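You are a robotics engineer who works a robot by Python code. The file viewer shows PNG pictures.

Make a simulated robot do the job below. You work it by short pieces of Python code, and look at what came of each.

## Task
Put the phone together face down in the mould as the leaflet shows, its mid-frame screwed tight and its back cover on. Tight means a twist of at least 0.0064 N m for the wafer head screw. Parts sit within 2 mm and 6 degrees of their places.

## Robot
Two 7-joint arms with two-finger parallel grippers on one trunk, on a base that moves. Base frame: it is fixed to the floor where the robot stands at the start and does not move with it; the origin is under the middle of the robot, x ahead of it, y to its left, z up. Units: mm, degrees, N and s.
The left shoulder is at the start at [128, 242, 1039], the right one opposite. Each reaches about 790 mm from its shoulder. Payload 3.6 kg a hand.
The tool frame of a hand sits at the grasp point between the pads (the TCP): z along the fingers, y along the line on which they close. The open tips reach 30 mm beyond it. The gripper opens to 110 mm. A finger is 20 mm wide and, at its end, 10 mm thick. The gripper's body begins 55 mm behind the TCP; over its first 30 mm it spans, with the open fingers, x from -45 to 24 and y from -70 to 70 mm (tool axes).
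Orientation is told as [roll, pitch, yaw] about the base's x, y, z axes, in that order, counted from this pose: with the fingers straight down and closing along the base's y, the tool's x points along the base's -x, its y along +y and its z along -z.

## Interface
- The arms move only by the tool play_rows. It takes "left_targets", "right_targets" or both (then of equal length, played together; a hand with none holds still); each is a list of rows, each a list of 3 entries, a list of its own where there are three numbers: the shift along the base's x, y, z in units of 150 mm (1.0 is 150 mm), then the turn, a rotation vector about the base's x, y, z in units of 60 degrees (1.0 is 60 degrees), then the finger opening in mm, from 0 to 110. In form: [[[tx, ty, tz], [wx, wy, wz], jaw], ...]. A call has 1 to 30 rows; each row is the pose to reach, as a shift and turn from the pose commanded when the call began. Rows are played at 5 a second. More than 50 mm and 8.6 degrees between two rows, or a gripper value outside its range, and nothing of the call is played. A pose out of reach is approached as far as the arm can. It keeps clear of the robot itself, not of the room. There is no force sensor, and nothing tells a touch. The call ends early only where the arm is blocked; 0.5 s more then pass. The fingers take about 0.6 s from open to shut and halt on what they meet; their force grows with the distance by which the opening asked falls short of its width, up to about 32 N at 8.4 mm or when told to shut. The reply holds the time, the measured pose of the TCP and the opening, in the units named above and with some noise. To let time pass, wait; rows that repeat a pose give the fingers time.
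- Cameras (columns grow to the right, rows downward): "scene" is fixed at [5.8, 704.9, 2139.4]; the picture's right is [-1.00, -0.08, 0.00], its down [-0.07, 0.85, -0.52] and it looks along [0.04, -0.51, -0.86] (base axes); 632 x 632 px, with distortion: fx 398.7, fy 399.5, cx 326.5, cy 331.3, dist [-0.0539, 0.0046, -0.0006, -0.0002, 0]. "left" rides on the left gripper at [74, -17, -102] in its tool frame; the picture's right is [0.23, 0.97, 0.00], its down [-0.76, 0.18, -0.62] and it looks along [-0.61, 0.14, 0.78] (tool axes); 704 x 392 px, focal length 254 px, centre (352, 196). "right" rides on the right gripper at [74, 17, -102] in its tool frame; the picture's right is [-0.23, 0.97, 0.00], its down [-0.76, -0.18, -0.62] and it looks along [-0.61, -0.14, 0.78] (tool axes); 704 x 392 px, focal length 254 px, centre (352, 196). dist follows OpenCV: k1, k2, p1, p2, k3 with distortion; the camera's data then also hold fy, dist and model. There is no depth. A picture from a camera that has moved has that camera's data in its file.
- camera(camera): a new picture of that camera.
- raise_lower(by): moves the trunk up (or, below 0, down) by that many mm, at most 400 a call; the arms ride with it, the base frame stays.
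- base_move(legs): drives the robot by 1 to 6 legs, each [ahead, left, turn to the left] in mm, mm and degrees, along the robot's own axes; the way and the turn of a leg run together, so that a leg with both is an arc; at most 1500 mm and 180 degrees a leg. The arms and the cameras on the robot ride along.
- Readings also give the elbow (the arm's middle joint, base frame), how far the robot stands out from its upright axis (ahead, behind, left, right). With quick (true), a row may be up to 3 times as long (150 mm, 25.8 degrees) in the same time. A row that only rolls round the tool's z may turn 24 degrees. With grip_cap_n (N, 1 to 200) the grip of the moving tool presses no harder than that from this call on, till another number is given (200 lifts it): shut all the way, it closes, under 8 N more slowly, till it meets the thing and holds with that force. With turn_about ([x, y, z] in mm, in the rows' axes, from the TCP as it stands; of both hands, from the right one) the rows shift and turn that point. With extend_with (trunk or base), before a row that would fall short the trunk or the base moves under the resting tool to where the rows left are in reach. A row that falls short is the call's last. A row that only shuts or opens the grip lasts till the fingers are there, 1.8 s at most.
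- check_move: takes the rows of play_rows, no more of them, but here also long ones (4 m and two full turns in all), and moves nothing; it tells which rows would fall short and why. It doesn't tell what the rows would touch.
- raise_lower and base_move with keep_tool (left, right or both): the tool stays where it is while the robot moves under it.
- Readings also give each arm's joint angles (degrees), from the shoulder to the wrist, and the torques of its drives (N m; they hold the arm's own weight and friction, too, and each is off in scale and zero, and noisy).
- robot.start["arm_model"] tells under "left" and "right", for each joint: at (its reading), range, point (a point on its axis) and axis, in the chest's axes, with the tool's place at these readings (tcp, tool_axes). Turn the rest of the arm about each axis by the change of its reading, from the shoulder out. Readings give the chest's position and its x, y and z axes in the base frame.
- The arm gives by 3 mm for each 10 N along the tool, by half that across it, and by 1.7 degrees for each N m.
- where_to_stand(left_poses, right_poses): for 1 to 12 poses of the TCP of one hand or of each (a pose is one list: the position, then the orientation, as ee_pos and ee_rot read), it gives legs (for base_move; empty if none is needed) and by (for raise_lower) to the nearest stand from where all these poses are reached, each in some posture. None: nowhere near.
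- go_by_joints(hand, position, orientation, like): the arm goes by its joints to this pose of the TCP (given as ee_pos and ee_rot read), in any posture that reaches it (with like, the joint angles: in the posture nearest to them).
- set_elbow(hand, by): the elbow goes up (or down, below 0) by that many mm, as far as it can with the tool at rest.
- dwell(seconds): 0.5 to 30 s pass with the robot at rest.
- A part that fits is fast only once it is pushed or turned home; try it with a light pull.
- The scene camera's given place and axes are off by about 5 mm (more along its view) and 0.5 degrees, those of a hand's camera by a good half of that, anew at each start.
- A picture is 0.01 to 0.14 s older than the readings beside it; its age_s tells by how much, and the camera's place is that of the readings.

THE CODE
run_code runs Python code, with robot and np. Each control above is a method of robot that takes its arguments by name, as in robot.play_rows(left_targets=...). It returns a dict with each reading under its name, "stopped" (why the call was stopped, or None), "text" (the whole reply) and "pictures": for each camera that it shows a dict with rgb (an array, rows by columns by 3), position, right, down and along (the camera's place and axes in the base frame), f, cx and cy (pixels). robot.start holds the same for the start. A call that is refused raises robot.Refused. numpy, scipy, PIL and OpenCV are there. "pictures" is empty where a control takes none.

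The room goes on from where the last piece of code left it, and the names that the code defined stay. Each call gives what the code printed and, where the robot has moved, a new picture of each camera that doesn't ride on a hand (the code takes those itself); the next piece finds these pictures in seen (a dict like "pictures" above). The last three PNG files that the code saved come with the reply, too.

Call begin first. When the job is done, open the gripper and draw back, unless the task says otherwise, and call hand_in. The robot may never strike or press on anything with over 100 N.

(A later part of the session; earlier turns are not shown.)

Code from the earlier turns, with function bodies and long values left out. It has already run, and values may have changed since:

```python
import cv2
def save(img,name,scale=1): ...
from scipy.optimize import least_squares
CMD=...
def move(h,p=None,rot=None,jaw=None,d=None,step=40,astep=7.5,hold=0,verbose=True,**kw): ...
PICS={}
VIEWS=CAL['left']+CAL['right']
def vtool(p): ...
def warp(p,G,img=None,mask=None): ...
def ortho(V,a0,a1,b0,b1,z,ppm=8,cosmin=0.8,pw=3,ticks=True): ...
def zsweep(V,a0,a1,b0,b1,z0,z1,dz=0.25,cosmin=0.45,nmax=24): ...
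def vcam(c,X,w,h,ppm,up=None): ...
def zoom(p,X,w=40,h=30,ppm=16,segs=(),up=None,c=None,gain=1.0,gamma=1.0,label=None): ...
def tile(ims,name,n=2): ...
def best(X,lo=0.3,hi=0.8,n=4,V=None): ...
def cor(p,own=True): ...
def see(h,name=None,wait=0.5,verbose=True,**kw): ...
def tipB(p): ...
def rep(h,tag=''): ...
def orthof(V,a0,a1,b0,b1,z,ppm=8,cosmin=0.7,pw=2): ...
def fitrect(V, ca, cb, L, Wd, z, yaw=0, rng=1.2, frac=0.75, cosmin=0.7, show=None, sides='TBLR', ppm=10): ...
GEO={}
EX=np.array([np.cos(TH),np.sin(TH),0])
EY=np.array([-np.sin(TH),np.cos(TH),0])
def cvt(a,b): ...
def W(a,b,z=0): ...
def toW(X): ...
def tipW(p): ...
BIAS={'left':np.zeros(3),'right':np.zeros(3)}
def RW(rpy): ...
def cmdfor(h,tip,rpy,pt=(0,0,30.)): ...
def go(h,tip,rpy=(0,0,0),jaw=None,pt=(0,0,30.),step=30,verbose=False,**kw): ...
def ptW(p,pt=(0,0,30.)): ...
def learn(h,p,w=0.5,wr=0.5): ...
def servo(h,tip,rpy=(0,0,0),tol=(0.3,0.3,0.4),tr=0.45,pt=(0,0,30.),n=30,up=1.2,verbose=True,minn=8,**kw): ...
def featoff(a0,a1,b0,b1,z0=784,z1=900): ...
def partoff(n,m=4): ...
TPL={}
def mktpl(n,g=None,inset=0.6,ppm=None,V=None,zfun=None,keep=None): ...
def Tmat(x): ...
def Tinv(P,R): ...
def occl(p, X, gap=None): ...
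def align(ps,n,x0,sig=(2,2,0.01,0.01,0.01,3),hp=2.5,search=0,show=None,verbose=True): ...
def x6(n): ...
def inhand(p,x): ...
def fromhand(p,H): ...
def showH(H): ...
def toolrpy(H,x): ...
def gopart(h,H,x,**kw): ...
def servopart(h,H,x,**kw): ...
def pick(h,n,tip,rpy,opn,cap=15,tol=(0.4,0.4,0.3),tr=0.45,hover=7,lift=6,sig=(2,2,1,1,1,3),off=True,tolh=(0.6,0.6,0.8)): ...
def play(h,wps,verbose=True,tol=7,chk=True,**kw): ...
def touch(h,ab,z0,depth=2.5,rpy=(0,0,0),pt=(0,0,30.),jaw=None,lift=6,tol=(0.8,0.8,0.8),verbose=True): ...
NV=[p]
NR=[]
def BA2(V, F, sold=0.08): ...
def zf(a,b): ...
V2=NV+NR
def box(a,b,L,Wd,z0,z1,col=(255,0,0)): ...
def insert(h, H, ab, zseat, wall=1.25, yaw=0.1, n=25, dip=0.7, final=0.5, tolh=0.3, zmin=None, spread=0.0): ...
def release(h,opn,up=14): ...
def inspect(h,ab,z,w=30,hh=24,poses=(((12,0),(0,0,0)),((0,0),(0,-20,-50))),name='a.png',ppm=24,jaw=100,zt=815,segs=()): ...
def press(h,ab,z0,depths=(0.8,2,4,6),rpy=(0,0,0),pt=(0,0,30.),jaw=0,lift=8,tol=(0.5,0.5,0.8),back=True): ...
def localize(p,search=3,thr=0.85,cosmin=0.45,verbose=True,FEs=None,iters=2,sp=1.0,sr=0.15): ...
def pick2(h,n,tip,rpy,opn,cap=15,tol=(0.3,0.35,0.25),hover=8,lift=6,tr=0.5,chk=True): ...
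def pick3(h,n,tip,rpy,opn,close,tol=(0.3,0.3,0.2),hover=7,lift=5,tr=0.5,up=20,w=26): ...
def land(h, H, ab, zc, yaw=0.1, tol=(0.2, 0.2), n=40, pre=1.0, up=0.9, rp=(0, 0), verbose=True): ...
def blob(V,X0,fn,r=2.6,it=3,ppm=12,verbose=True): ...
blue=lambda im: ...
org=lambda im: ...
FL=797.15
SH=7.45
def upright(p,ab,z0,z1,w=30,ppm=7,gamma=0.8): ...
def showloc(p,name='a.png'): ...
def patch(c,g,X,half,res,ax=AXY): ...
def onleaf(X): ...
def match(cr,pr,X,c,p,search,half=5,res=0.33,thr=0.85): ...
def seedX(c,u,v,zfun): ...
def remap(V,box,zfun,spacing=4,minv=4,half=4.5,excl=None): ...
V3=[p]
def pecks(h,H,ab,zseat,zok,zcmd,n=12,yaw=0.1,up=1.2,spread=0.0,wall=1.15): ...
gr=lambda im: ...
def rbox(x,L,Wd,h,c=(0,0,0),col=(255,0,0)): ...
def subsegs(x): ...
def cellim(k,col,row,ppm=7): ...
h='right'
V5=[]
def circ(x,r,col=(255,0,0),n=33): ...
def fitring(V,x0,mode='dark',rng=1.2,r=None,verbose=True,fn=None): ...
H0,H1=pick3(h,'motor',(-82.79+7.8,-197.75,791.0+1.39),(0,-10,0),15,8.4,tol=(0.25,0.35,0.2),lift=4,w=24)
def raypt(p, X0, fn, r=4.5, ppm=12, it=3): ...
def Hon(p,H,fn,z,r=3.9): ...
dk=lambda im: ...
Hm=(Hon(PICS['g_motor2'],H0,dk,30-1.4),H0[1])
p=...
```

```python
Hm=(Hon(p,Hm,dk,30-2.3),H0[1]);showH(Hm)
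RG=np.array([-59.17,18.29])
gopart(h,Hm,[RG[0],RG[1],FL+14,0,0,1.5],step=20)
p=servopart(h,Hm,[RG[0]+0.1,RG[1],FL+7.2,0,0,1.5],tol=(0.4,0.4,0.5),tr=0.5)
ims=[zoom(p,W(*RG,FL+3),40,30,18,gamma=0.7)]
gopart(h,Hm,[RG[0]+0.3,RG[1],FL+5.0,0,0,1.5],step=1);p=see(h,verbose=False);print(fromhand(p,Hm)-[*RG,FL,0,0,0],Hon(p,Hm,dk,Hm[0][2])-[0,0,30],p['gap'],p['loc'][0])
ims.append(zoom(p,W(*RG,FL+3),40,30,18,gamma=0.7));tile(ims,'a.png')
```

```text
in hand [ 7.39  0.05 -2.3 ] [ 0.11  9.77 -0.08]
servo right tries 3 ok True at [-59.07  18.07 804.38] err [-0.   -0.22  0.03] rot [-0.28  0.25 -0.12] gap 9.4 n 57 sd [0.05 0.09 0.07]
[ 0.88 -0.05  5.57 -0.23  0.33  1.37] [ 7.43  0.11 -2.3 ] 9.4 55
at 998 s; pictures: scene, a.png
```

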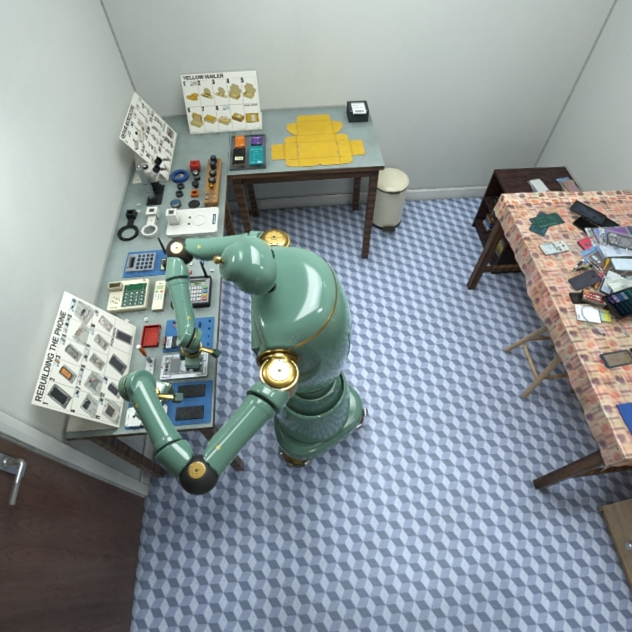

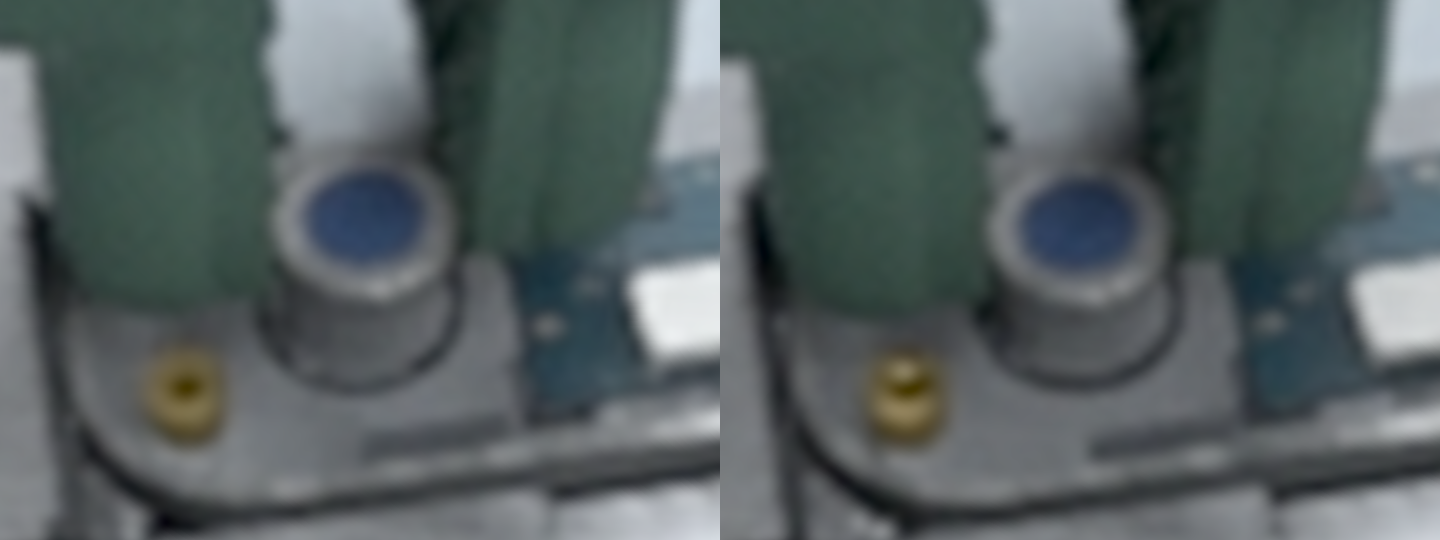

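```python
def pecks2(h,H,ab,zseat,zok,zcmd,n=12,yaw=0.1,up=2.0,tol=(9,9),rp=(0,0),fn=None):
    X=lambda z:[ab[0],ab[1],z,rp[0],rp[1],yaw]
    for i in range(n):
        P,R=cmdfor(h,X(zseat+zcmd)[:3],toolrpy(H,X(0)),pt=H[0]);j=CMD[h][2];U=P+[0,0,up-zcmd]
        play(h,[(U,R,j)]*2+[(P,R,j)],verbose=False,chk=False)
        p=see(h,verbose=False);x=fromhand(p,H);print('  try',i,'off',x[:2]-ab,'z above seat %.2f'%(x[2]-zseat),'rpy',x[3:],'gap',p['gap'],'n',p['loc'][0],fn(p) if fn else '')
        if x[2]-zseat<zok and (np.abs(x[:2]-ab)<=tol).all(): return p,x,True
        t,Rv=vtool(p);Pc,Rc=p['cmd'];BIAS[h][:2]+=0.3*(((t+30*Rv[:,2])-(Pc+30*Rc[:,2]))[:2]-BIAS[h][:2])
    return p,x,False
p,x,ok=pecks2(h,Hm,RG,FL+3.0,1.6,0.0,n=12,yaw=1.5,up=2.3,tol=(0.2,0.2),fn=lambda p:Hon(p,Hm,dk,Hm[0][2])-[0,0,30])
save(zoom(p,W(*RG,FL+2),36,28,26,gamma=0.6,segs=[circ([*RG,FL],5.7,(0,255,0)),circ(x,5)]),'a.png')
```

```text
try 0 off [-0.02 -0.61] z above seat 0.93 rpy [-0.22  0.32  1.38] gap 9.4 n 50 [ 7.46  0.12 -2.3 ]
  try 1 off [-0.15 -0.21] z above seat 0.74 rpy [-0.23  0.31  1.38] gap 9.4 n 51 [ 7.45  0.13 -2.3 ]
  try 2 off [-0.16  0.22] z above seat 0.77 rpy [-0.23  0.33  1.37] gap 9.4 n 52 [ 7.43  0.16 -2.3 ]
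  try 3 off [-0.23 -0.18] z above seat 0.78 rpy [-0.2   0.24  1.37] gap 9.4 n 50 [ 7.49  0.11 -2.3 ]
  try 4 off [-0.91 -0.35] z above seat 0.76 rpy [-0.2   0.27  1.37] gap 9.4 n 49 [ 7.44  0.12 -2.3 ]
  try 5 off [ 0.08 -0.09] z above seat 0.79 rpy [-0.23  0.28  1.36] gap 9.4 n 48 [ 7.45  0.05 -2.3 ]
at 1006 s; pictures: scene, a.png
```

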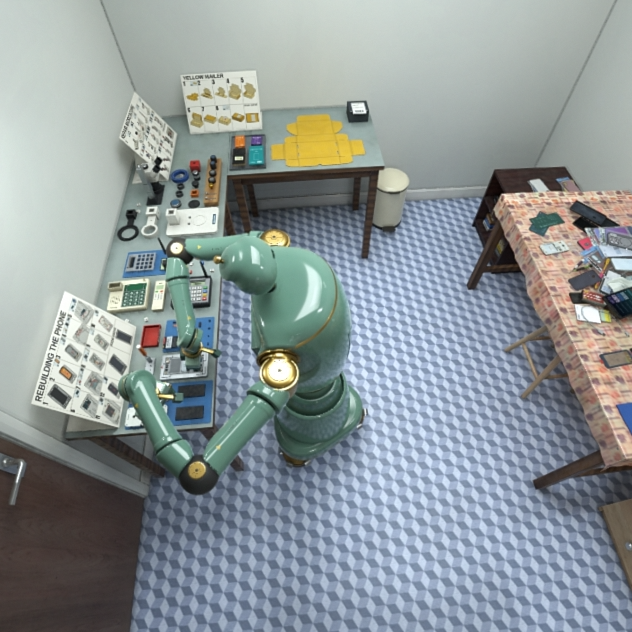

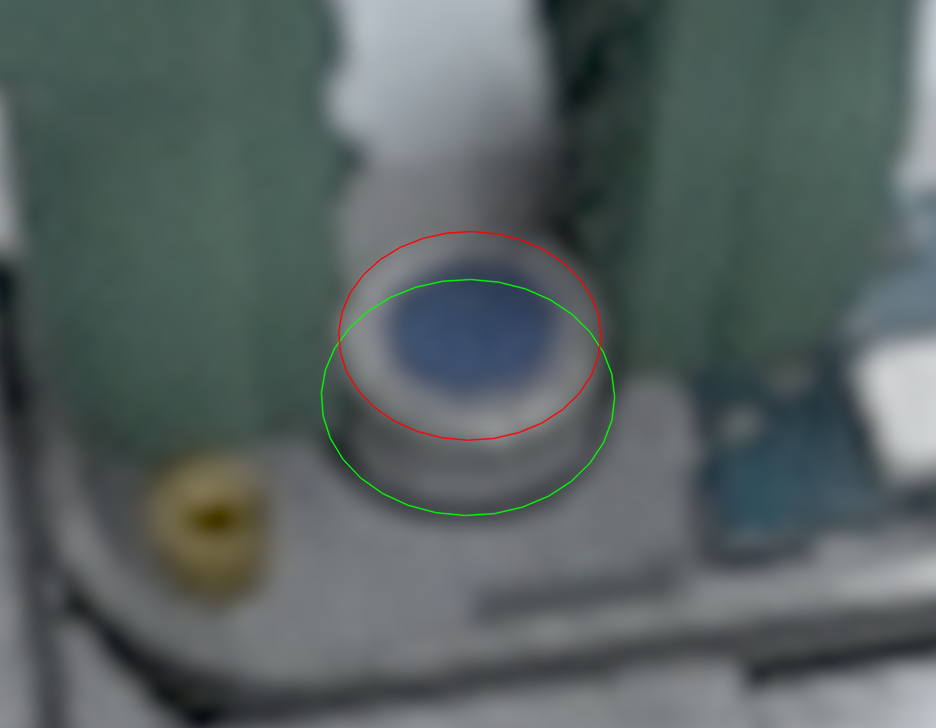

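```python
p=release(h,11.8,up=14)
Vi=inspect(h,RG,FL+3.0,w=30,hh=24,poses=(((12,0),(0,0,0)),((5,0),(0,-25,-40)),((5,0),(0,-25,30))),segs=[circ([*RG,FL+3],5)],ppm=22)
Xm=blob(Vi,W(*RG,FL+3),dk,r=4)
print(Xm-[*RG,FL])
```

```text
[-59.08  18.52 800.03] res 0.07 3
[0.09 0.23 2.88]
at 1015 s; pictures: scene, a.png
```

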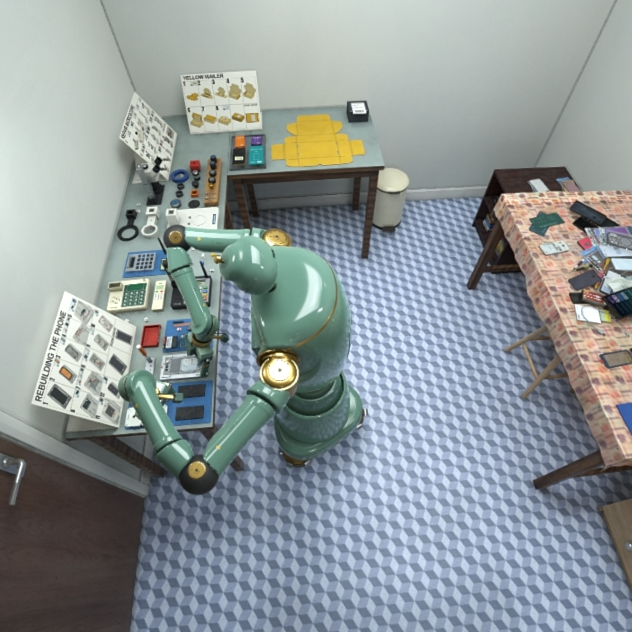

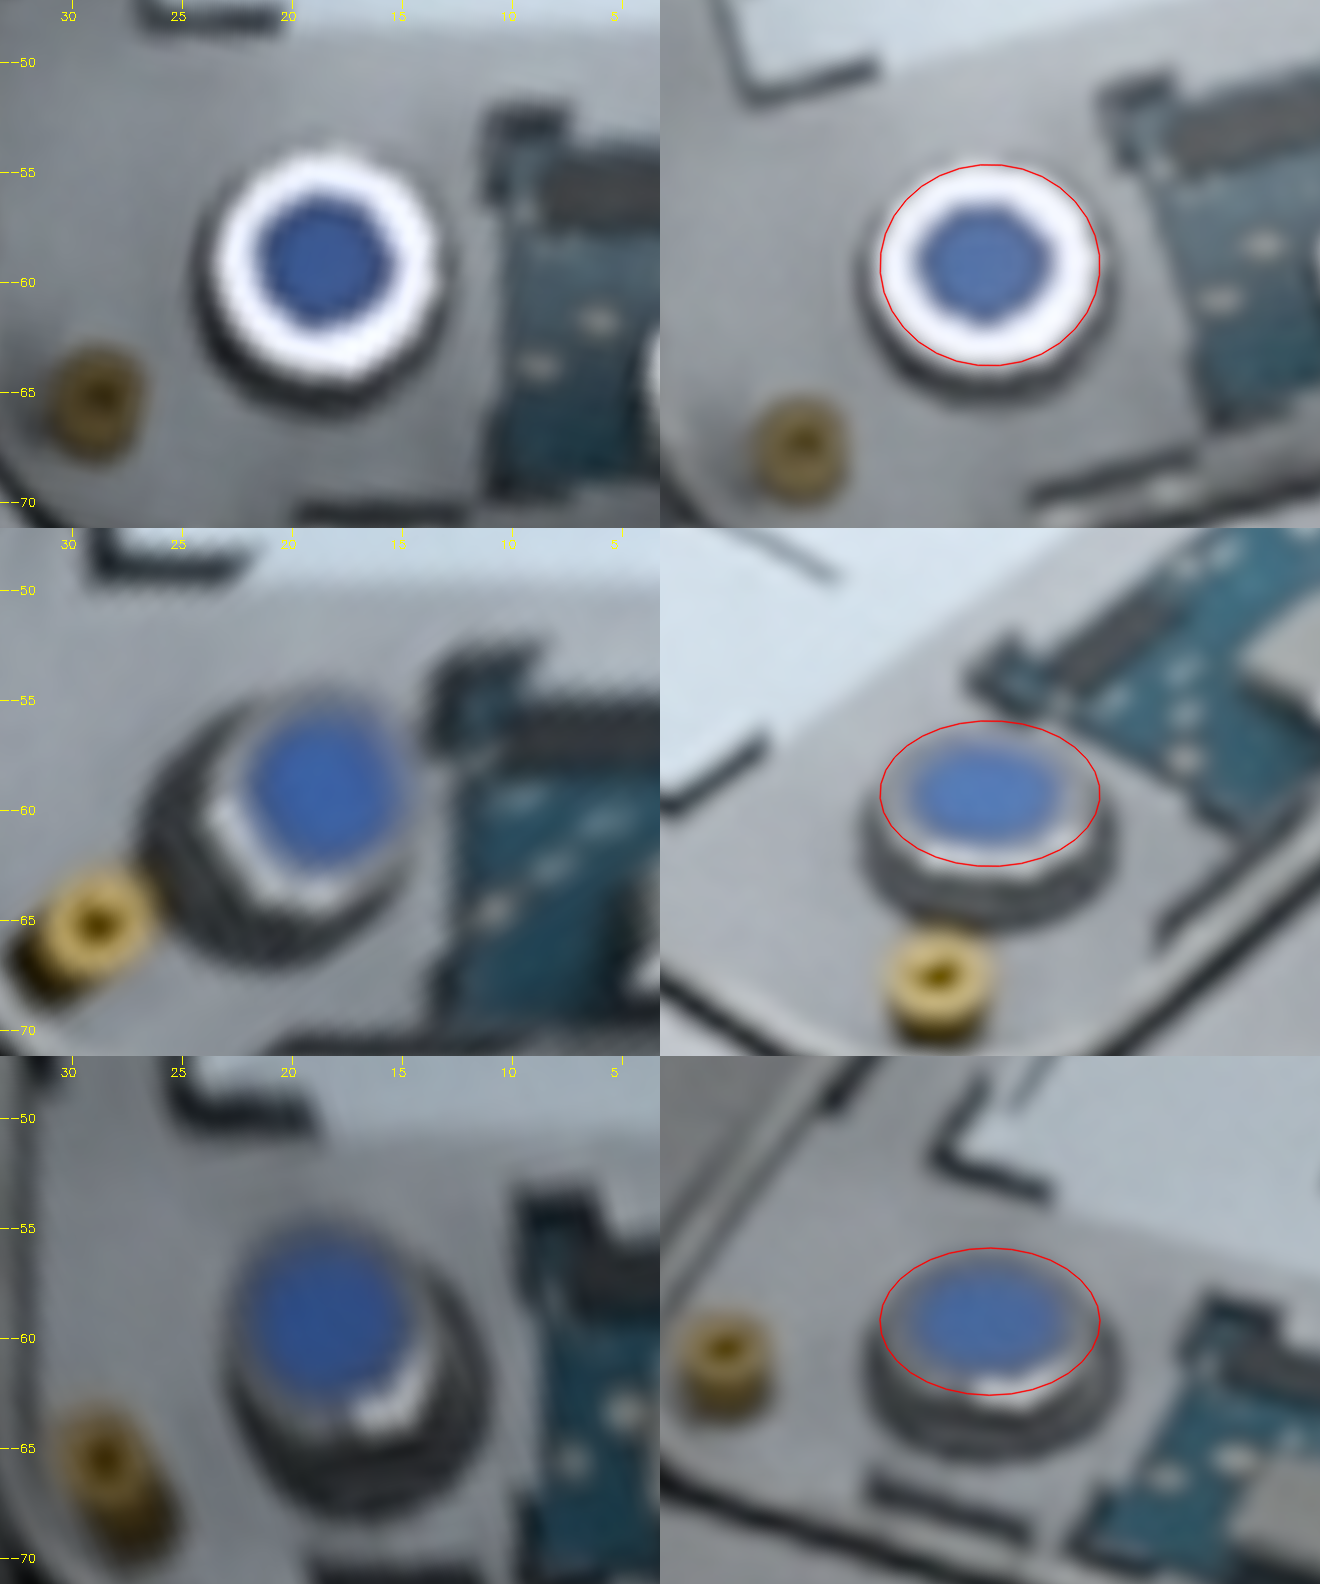

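```python
go(h,(-52,18,FL+22),(0,-8,0),jaw=100)
go(h,(-52,18,FL+22),(0,-8,0),jaw=0)
w=press(h,(-60.0,18.3),FL+2.9,depths=(0.8,2,3.5),rpy=(0,-8,0),pt=(10,0,30),tol=(0.4,0.6,0.8))
featoff(-67,-52,10,26)
go(h,(-50,10,FL+25),(0,0,0),jaw=0)
V6=[]
for tip,r_ in[((20,0,815),(0,0,0)),((45,0,815),(0,0,0)),((20,0,818),(0,-25,0)),((35,5,818),(0,-20,25)),((35,-5,818),(0,-20,-35))]:
    go(h,tip,r_,jaw=105);V6.append(see(h,verbose=False))
save(ortho(V6,0,73,-38,38,FL+0.3,18,cosmin=0.6),'a.png')
g=GEO['board']
save(ortho(VIEWS,g[0]-23,g[0]+23,g[1]-34,g[1]+34,g[5],20,cosmin=0.8),'b.png')
```

```text
press 0.8 [-60.12  18.31] z-FL 3.23 rpy [-0.11 -7.81  0.09]
  press 2.0 [-60.1   18.31] z-FL 3.07 rpy [ 0.02 -7.85  0.08]
  press 3.5 [-60.09  18.38] z-FL 2.99 rpy [ 0.04 -7.88  0.07]
  eased [-59.97  18.2 ] z-FL 3.13
at 1036 s; pictures: scene, a.png, b.png
```

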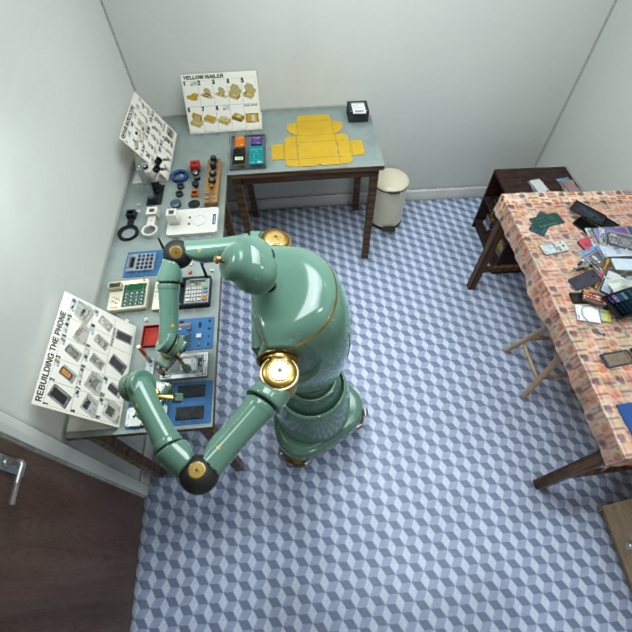

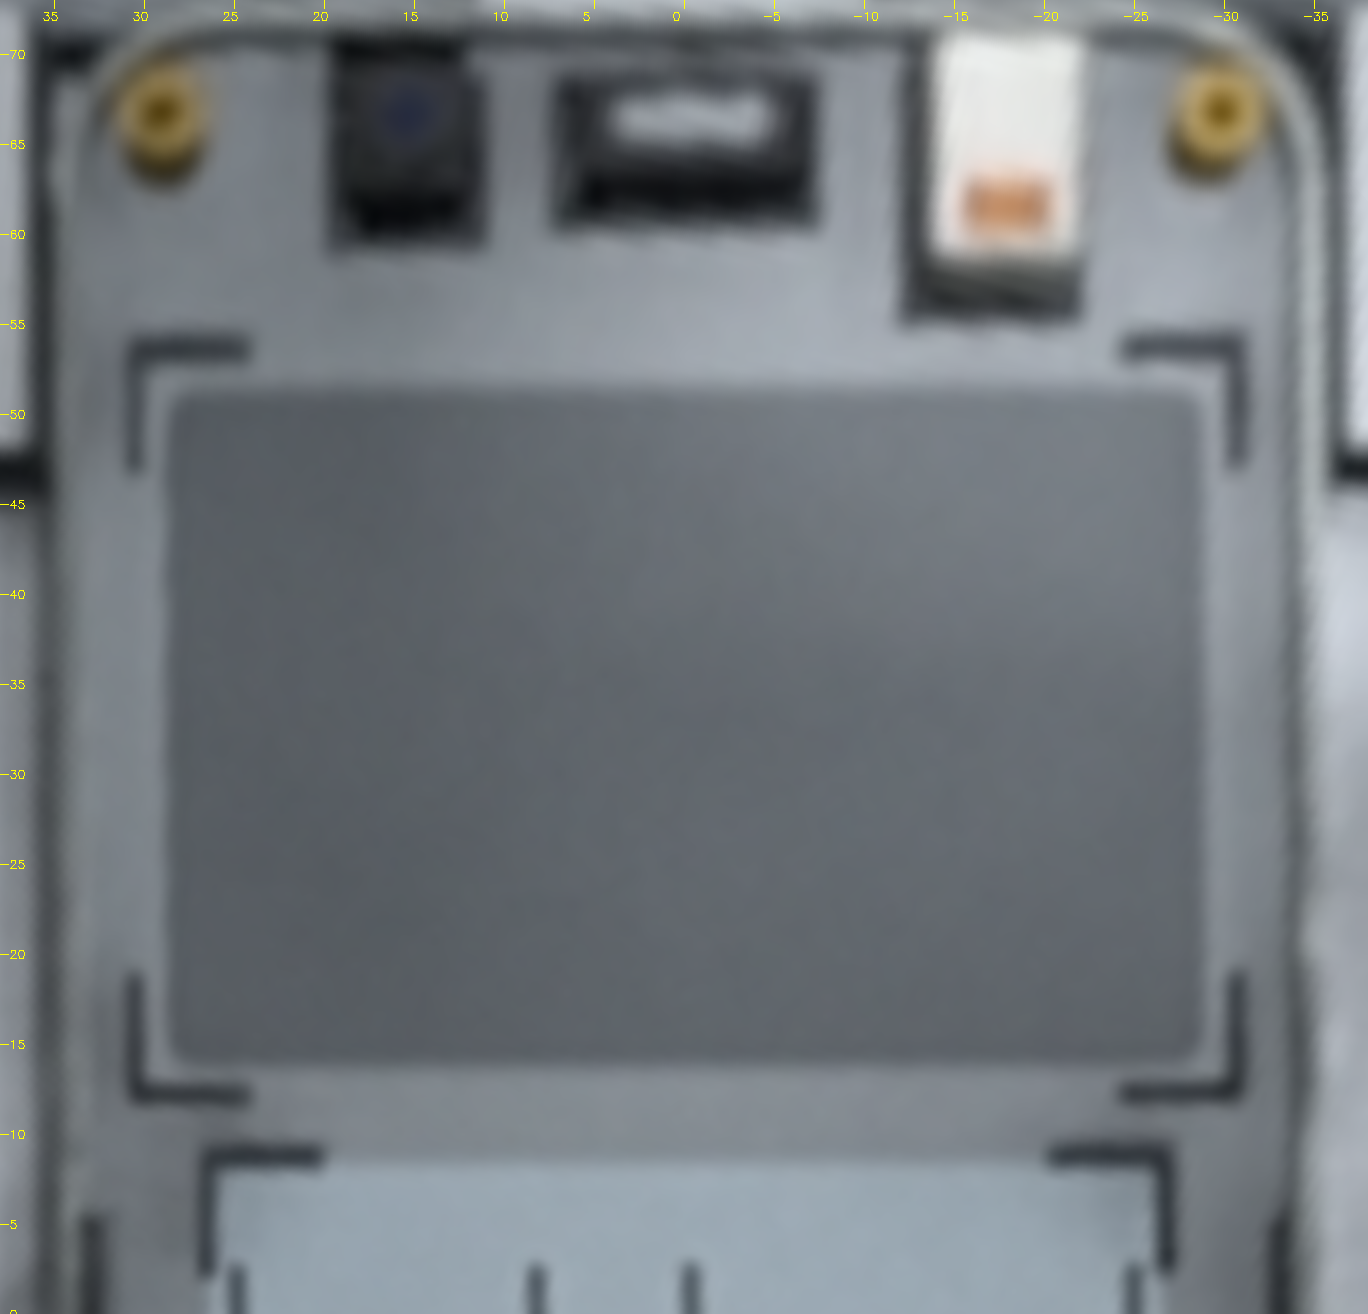

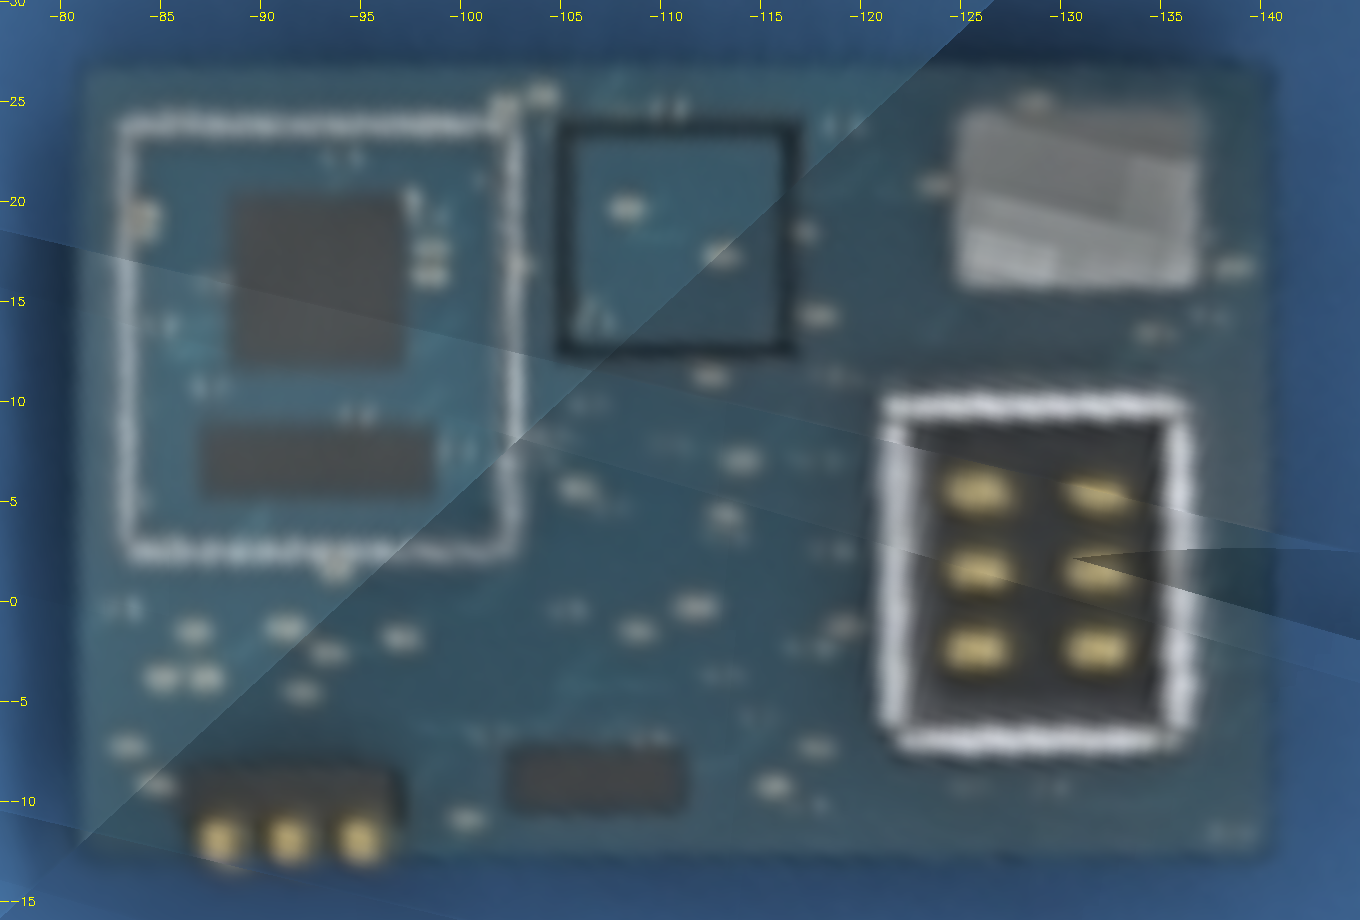

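```python
from scipy.ndimage import gaussian_filter1d as gf
def fitline(V,axis,c,t0,t1,z,rng=1.3,mode='dark',fn=None,zsig=5,cosmin=0.5):
    # axis 'a': line a=c for b in t0..t1 ; axis 'b': line b=c for a in t0..t1
    k=0 if axis=='a' else 1;x=np.array([c,z],float)
    for it in range(2):
        D=[]
        for p in V:
            t=np.linspace(t0,t1,6);s_=x[0]+np.arange(-rng,rng+.01,0.05)
            G=W(0,0,x[1])[None,None]+(s_[None,:,None]*EX+t[:,None,None]*EY if k==0 else s_[None,:,None]*EY+t[:,None,None]*EX)
            im,m,dens,cv_=warp(p,G)
            if m.mean()<0.98 or cv_.mean()<cosmin: continue
            g=(im.mean(-1) if fn is None else fn(im)).mean(0)
            g={'dark':gf(g,3),'light':-gf(g,3),'edge':-np.abs(gf(g,3,order=1))}[mode];i=g.argmin()
            if 0<i<len(s_)-1: D.append((toW(cor(p)['position']),s_[i],x[1]))
        C=np.array([d[0] for d in D]);S_=np.array([d[1] for d in D]);z0=x[1]
        o=least_squares(lambda y:np.r_[(C[:,k]+(S_-C[:,k])*(y[1]-C[:,2])/(z0-C[:,2])-y[0])/0.07,(y[1]-z)/zsig],x,loss='cauchy');x=o.x
    return x,len(D),np.sqrt(np.diag(np.linalg.inv(o.jac.T@o.jac)))
VV=V6+V2+NR+NV+V3
for ax,c,t0,t1 in[('a',53.5,25.5,29),('a',53.5,-29,-25.5),('a',12.2,25.5,29),('a',12.2,-29,-25.5),('b',30.6,48,52),('b',30.6,14,18),('b',-30.75,48,52),('b',-30.75,14,18),('a',8.7,21,25),('a',8.7,-25,-21),('b',26.5,3.5,7),('b',-26.8,3.5,7),('a',-47.3,21,25),('a',-47.3,-25,-21),('b',26.5,-45.5,-42.5),('b',-26.6,-45.5,-42.5)]:
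    try:
        x,n,sd=fitline(VV,ax,c,t0,t1,FL,zsig=0.5);print(ax,t0,'%.2f z-FL %.2f'%(x[0],x[1]-FL),n,sd)
    except Exception as e: print(ax,c,e)
for nm,bx in dict(sim=(-8,11,-137,-120),can=(14.5,25.5,-138,-123.5),batc=(-13.5,-7,-98,-85),flex=(-11.5,-6,-112,-101.5),chip=(10.5,21.5,-98,-87.5),cam=(11.5,25,-118,-104),sh=(1,4,-101,-85),flat=(-6,2,-100,-84)).items():
    print(nm,zsweep(VIEWS,*bx,789.5,795))
```

```text
a 25.5 53.35 z-FL 0.30 46 [0.04 0.05]
a -29 53.27 z-FL 0.56 39 [0.04 0.07]
a 25.5 12.00 z-FL 0.13 50 [0.02 0.04]
a -29 12.10 z-FL 0.20 47 [0.02 0.05]
b 48 30.61 z-FL 0.22 45 [0.02 0.07]
b 14 30.59 z-FL 0.10 50 [0.01 0.05]
b 48 -30.71 z-FL 0.49 37 [0.02 0.05]
b 14 -30.76 z-FL 0.41 46 [0.03 0.09]
a 21 8.51 z-FL 0.54 50 [0.03 0.06]
a -25 8.55 z-FL 0.57 49 [0.04 0.07]
b 3.5 26.63 z-FL 0.44 50 [0.02 0.05]
b 3.5 -26.84 z-FL 0.61 49 [0.02 0.06]
a 21 -46.94 z-FL 0.33 35 [0.02 0.03]
a -25 -46.91 z-FL 0.34 38 [0.02 0.04]
b -45.5 26.55 z-FL 0.31 36 [0.02 0.09]
b -45.5 -26.89 z-FL 0.51 40 [0.03 0.06]
sim (794.13, 0.74, 24)
can (791.99, 0.86, 24)
batc (792.95, 0.69, 24)
flex (790.66, 0.88, 24)
chip (790.69, 0.83, 24)
cam (790.96, 0.77, 24)
sh (792.18, 0.57, 24)
flat (790.46, 0.62, 24)
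at 1036 s; pictures: none, as the robot has not moved
```

```python
BF={}
def fitframe(V,a0,a1,b0,b1,z,mode,m=2,rng=1.3,zsig=2,cosmin=0.6):
    out=[]
    for ax,c,t0,t1 in[('a',a0,b0+m,b1-m),('a',a1,b0+m,b1-m),('b',b0,a0+m,a1-m),('b',b1,a0+m,a1-m)]:
        x,n,sd=fitline(V,ax,c,t0,t1,z,mode=mode,rng=rng,zsig=zsig,cosmin=cosmin);out.append(x);print('  ',ax,'%.2f z %.2f'%tuple(x),n,sd)
    o=np.array(out);r=np.array([o[:2,0].mean(),o[2:,0].mean(),o[1,0]-o[0,0],o[3,0]-o[2,0],o[:,1].mean()]);print(r);return r
BF['sim']=fitframe(VIEWS,-7.5,9.3,-135.7,-121.6,793.9,'light')
BF['shield']=fitframe(VIEWS,2.4,23.7,-102.5,-83.3,791.2,'light')
BF['cam']=fitframe(VIEWS,12.4,23.6,-116.5,-105.3,791,'dark')
print(fitframe(VIEWS,-12.8,26.9,-141,-81,790.4,'edge',m=4,rng=0.9,zsig=0.3,cosmin=0.75))
Vs=best(W(1,-128.6,792),0.3,0.75,6)
tile([zoom(p,W(1,-128.6,792),34,28,18,segs=box(BF['sim'][0],BF['sim'][1],BF['sim'][2]+0.8,BF['sim'][3]+0.8,790.55,BF['sim'][4]),gamma=0.7) for p in Vs],'a.png')
```

```text
a -7.42 z 794.37 29 [0.03 0.06]
   a 9.47 z 794.41 30 [0.03 0.05]
   b -135.74 z 794.53 27 [0.03 0.09]
   b -121.78 z 794.59 31 [0.02 0.05]
[   1.03 -128.76   16.89   13.96  794.47]
   a 2.25 z 791.63 33 [0.03 0.08]
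   a 23.70 z 791.12 33 [0.05 0.08]
   b -102.53 z 791.35 33 [0.03 0.05]
   b -83.22 z 791.59 33 [0.03 0.05]
[ 12.97 -92.88  21.45  19.31 791.42]
   a 12.47 z 790.75 35 [0.03 0.05]
   a 23.48 z 791.10 33 [0.05 0.09]
   b -116.22 z 791.17 33 [0.03 0.05]
   b -105.10 z 790.88 36 [0.03 0.05]
[  17.98 -110.66   11.01   11.12  790.97]
   a -12.88 z 791.90 21 [0.08 0.3 ]
   a 25.48 z 790.93 19 [0.11 0.31]
   b -141.05 z 790.23 17 [0.05 0.13]
   b -81.99 z 788.19 23 [0.04 0.12]
[   6.3  -111.52   38.36   59.06  790.31]
[   6.3  -111.52   38.36   59.06  790.31]
at 1036 s; pictures: a.png
```

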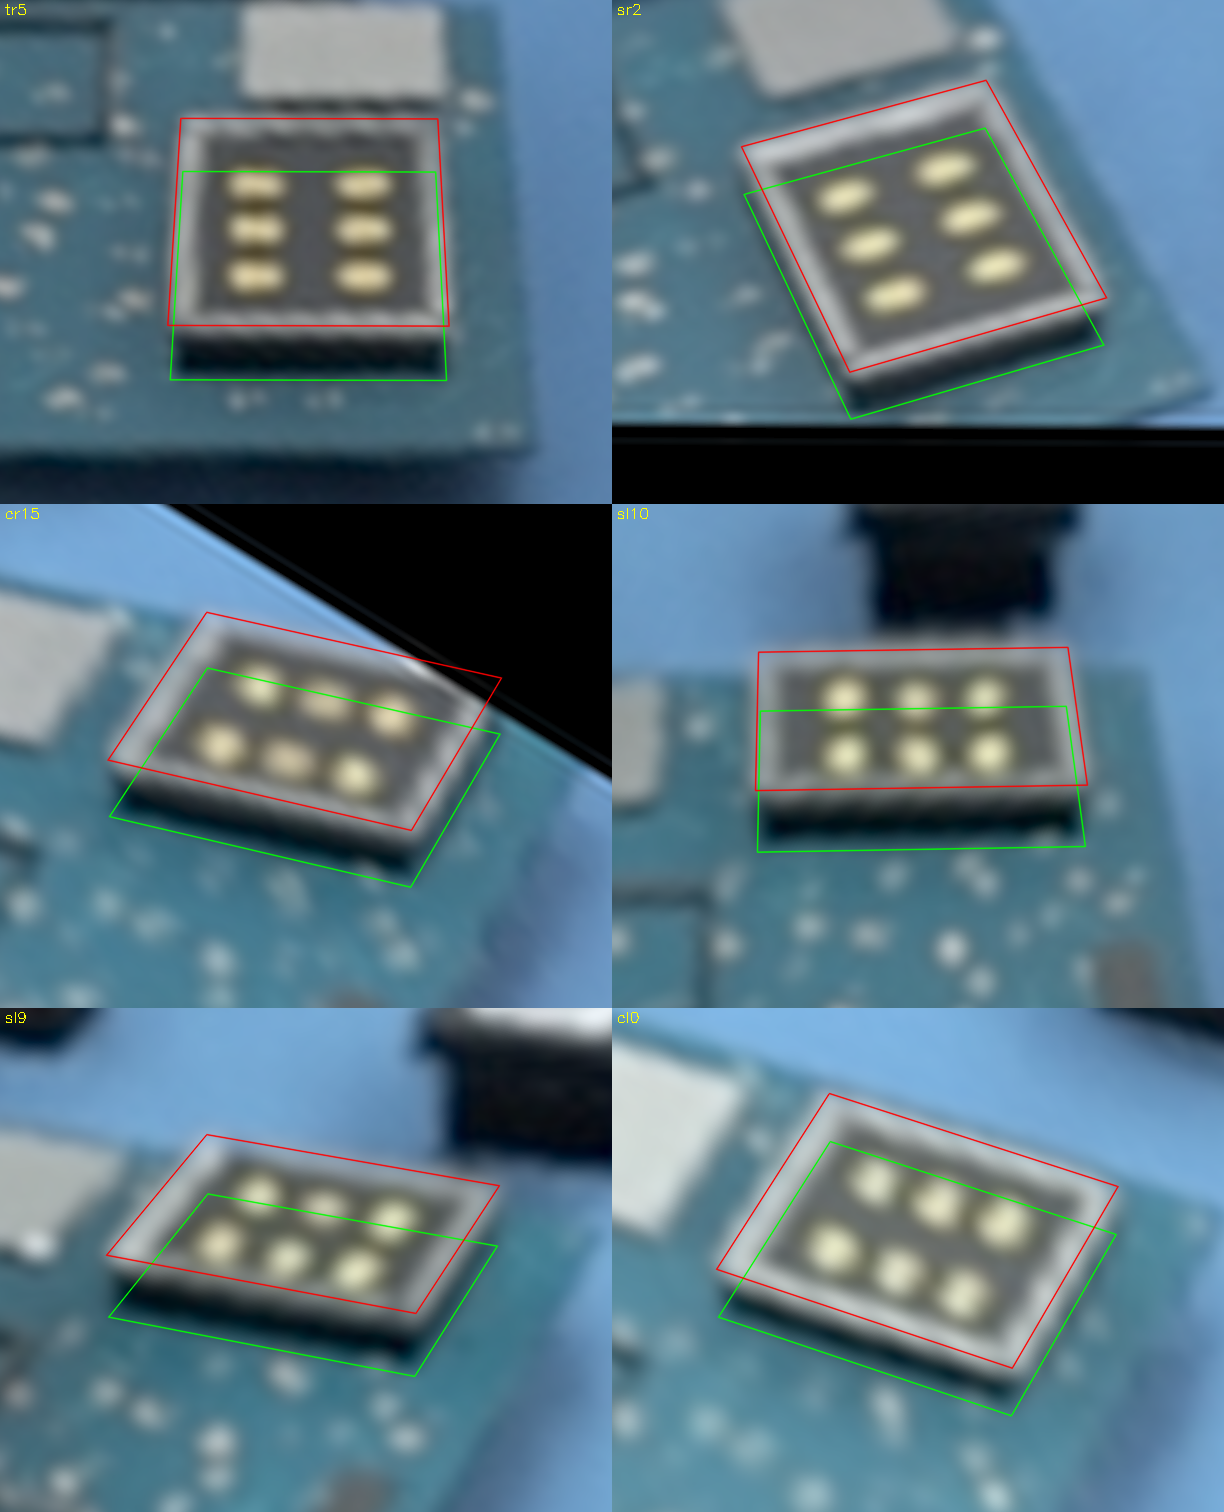

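```python
go(h,(30,-10,850),(0,0,0),jaw=60)
go(h,(1,-128.8,850),(0,0,0),jaw=20)
H0,H1=pick3(h,'board',(1.0,-128.76,792.2),(0,0,0.1),20,12.0,tol=(0.4,0.3,0.25),lift=5,w=80,tr=0.35)
def tplfrom(n,p,**kw):
    mktpl(n,V=[p],**kw);T=TPL[n];P,R=Tmat(x6(n));X=P+T['uv']@R.T
    T['m']&=~cv2.dilate(occl(p,X).astype(np.uint8),np.ones((9,9),np.uint8)).astype(bool)
tplfrom('board',PICS['g_board0'],ppm=4)
for k in '012':
    q=PICS['g_board'+k];x,im=align(q,'board',fromhand(q,H0),sig=(2,2,1,1,1,3),show=10);Hb=inhand(q,x);showH(Hb)
save(im,'b.png')
```

```text
servo right tries 7 ok True at [   0.83 -128.54  792.11] err [-0.17  0.22 -0.09] rot [ 0.09  0.06 -0.01] gap 20.5 n 47 sd [0.03 0.04 0.07]
see tip [   0.87 -128.26  792.11] rpy [0.07 0.09 0.08] | read [   2.22 -128.32  793.2 ] gap 14.7 | n 47 e 0.18 [0.03 0.03 0.07]
in hand [-6.27 17.54  1.59] [-0.1  -0.04 -0.01]
in hand [-6.23 17.26  1.57] [-0.07 -0.09  0.01]
see tip [   1.36 -128.73  797.27] rpy [0.08 0.14 0.08] | read [   1.97 -128.58  796.3 ] gap 14.7 | n 52 e 0.22 [0.04 0.04 0.07]
align board [   7.07 -110.99  790.55    0.      0.      0.08] ncc 1.00 vis 1.00 sd [0.03 0.01 0.05 0.07 0.07 0.04]
in hand [-6.27 17.54  1.59] [-0.1  -0.04 -0.01]
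align board [   6.94 -110.61  791.26    1.31   -0.11   -0.01] ncc 0.92 vis 0.88 sd [0.03 0.01 0.05 0.07 0.07 0.04]
in hand [-6.1  17.64  0.86] [ 1.24 -0.2  -0.09]
align board [   7.47 -111.07  796.34    1.25   -0.02   -0.02] ncc 0.91 vis 0.88 sd [0.03 0.01 0.05 0.07 0.07 0.04]
in hand [-6.13 17.65  0.95] [ 1.17 -0.15 -0.09]
at 1054 s; pictures: scene, a.png, b.png
```

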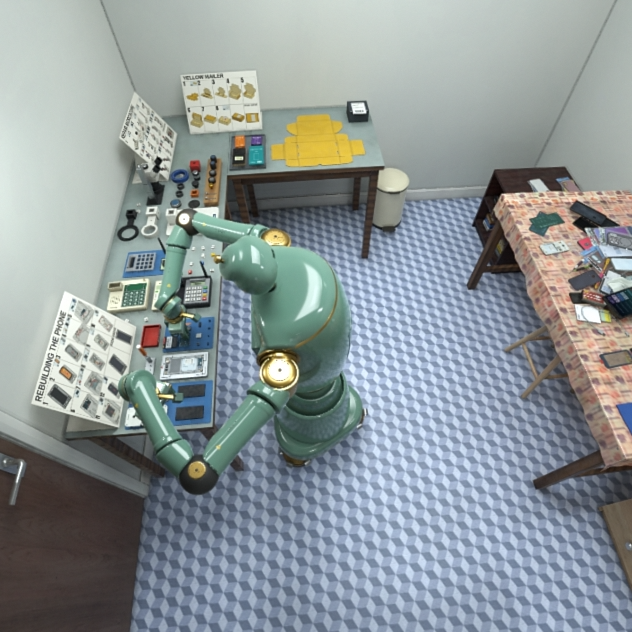

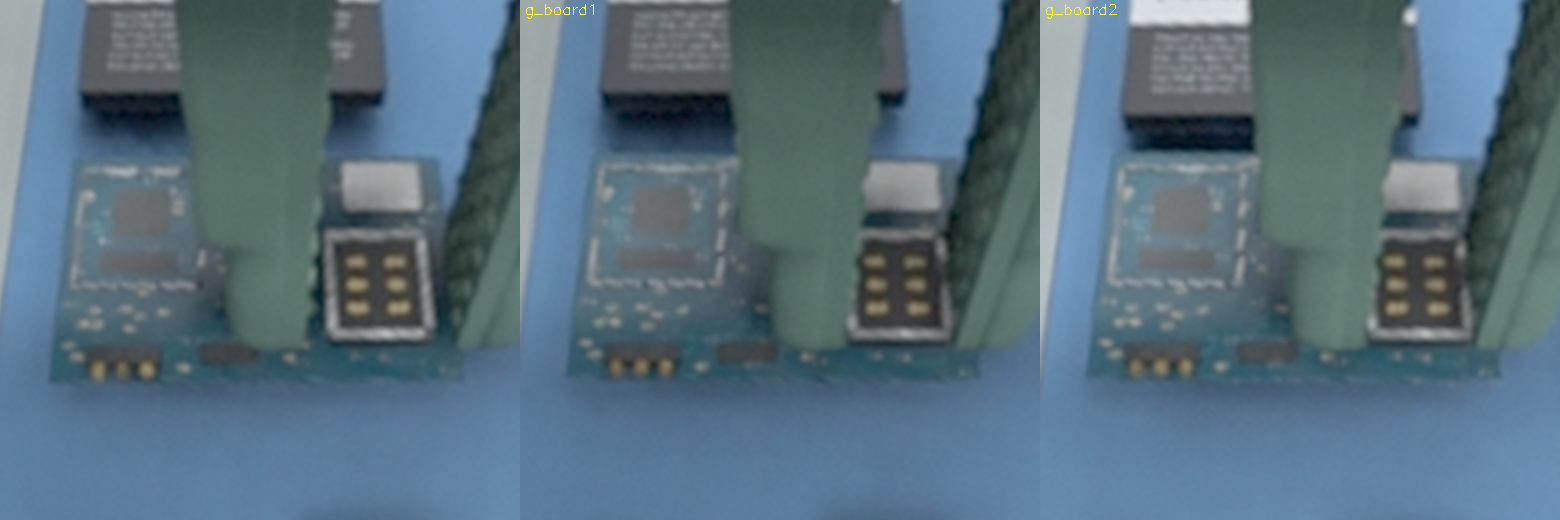

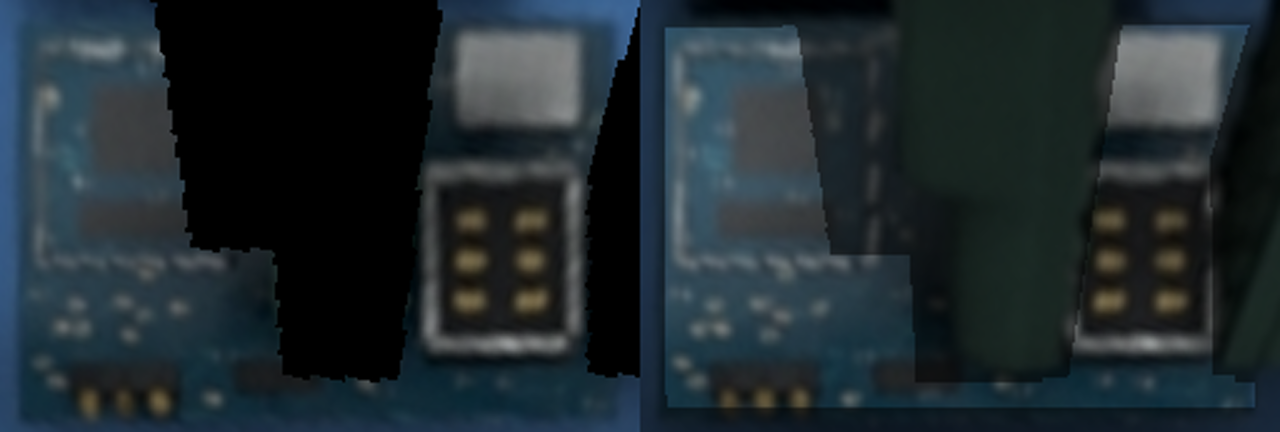

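```python
BS=np.array([32.68,-0.07]);ZB=790.55+SH
move(h,d=[0,0,30],step=8,verbose=False)
gopart(h,Hb,[*BS,830,0,0,0.05],step=20)
print(featoff(11,55,-32,32))
p=servopart(h,Hb,[*BS,ZB+8,0,0,0.05],tol=(0.6,0.6,0.8),tr=0.5)
x=align(p,'board',fromhand(p,Hb),sig=(2,2,1,1,1,3));Hb=inhand(p,x);showH(Hb)
p=servopart(h,Hb,[*BS,ZB+2.6,0,0,0.05],tol=(0.3,0.3,0.5),tr=0.3)
x=fromhand(p,Hb);print(x)
save(zoom(p,W(*BS,ZB),84,64,16,segs=rbox(x,40,60,0.8),gamma=0.7),'a.png')
```

```text
5
servo right tries 4 ok True at [ 32.74  -0.62 806.75] err [ 0.06 -0.55  0.75] rot [-0.15  0.03 -0.15] gap 14.7 n 119 sd [0.03 0.03 0.04]
align board [ 32.71  -0.61 806.68  -0.69   0.39  -0.2 ] ncc 0.91 vis 0.88 sd [0.03 0.01 0.05 0.08 0.06 0.04]
in hand [-6.1  17.65  1.02] [ 0.63  0.18 -0.19]
servo right tries 5 ok True at [ 32.79  -0.01 800.4 ] err [ 0.11  0.06 -0.2 ] rot [-0.23 -0.25 -0.21] gap 14.7 n 111 sd [0.03 0.03 0.04]
[ 32.79  -0.01 800.4   -0.27  -0.21  -0.16]
at 1068 s; pictures: scene, a.png
```

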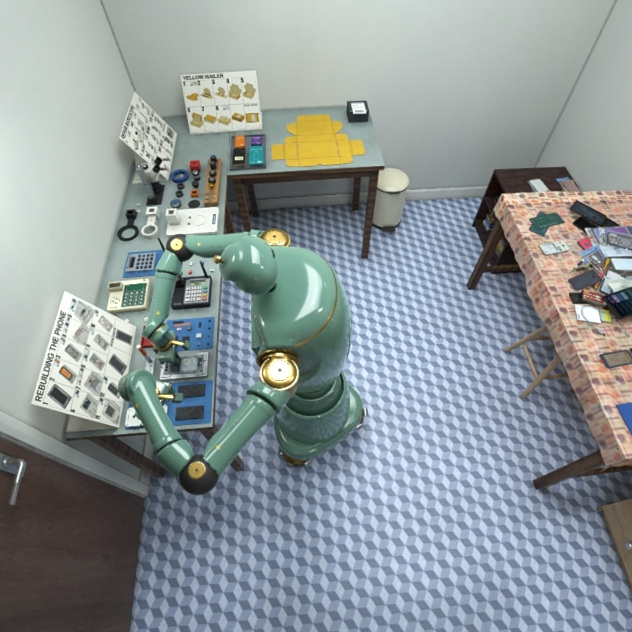

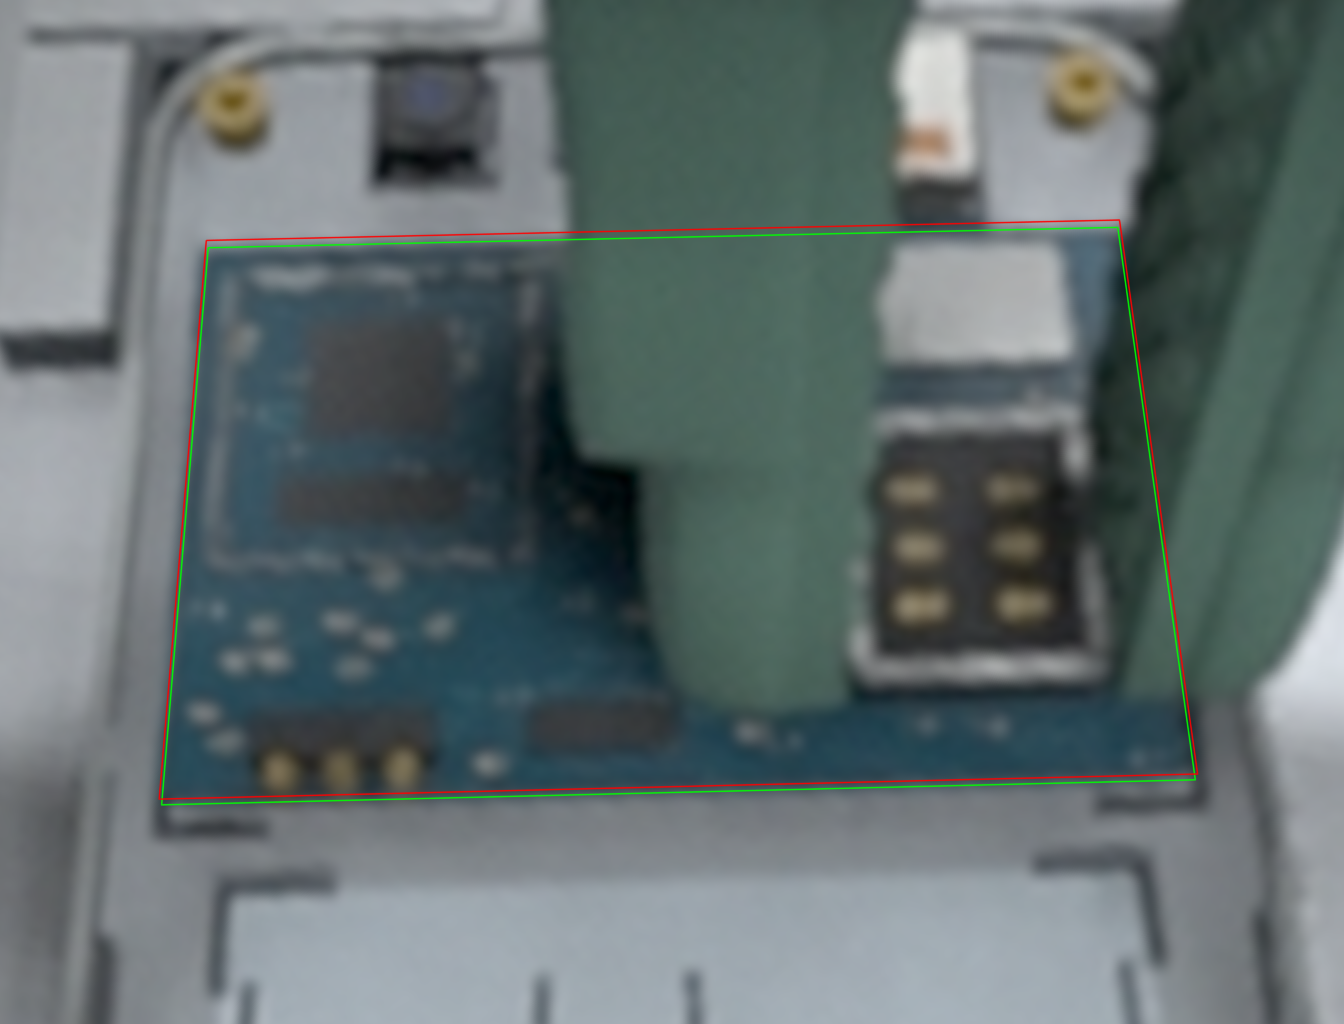

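```python
def albd(p):
    x=align(p,'board',fromhand(p,Hb),sig=(2,2,1,1,1,3),verbose=False);return '\n      board %s'%(x-[*BS,ZB,0,0,0])
p,x,ok=pecks2(h,Hb,BS+[0.1,0],ZB,0.45,-0.2,n=8,yaw=0.15,up=2.2,fn=albd)
x=align(p,'board',fromhand(p,Hb),sig=(2,2,1,1,1,3))
save(zoom(p,W(*BS,ZB),84,64,16,segs=rbox(x,40,60,0.8),gamma=0.7),'a.png')
```

```text
try 0 off [ 0.12 -0.45] z above seat 0.00 rpy [-0.21 -0.1   0.29] gap 14.7 n 111 
      board [ 0.22 -0.46 -0.01 -0.28  0.17  0.23]
align board [ 32.9   -0.53 797.99  -0.28   0.17   0.23] ncc 0.91 vis 0.87 sd [0.03 0.01 0.05 0.08 0.07 0.04]
at 1069 s; pictures: scene, a.png
```

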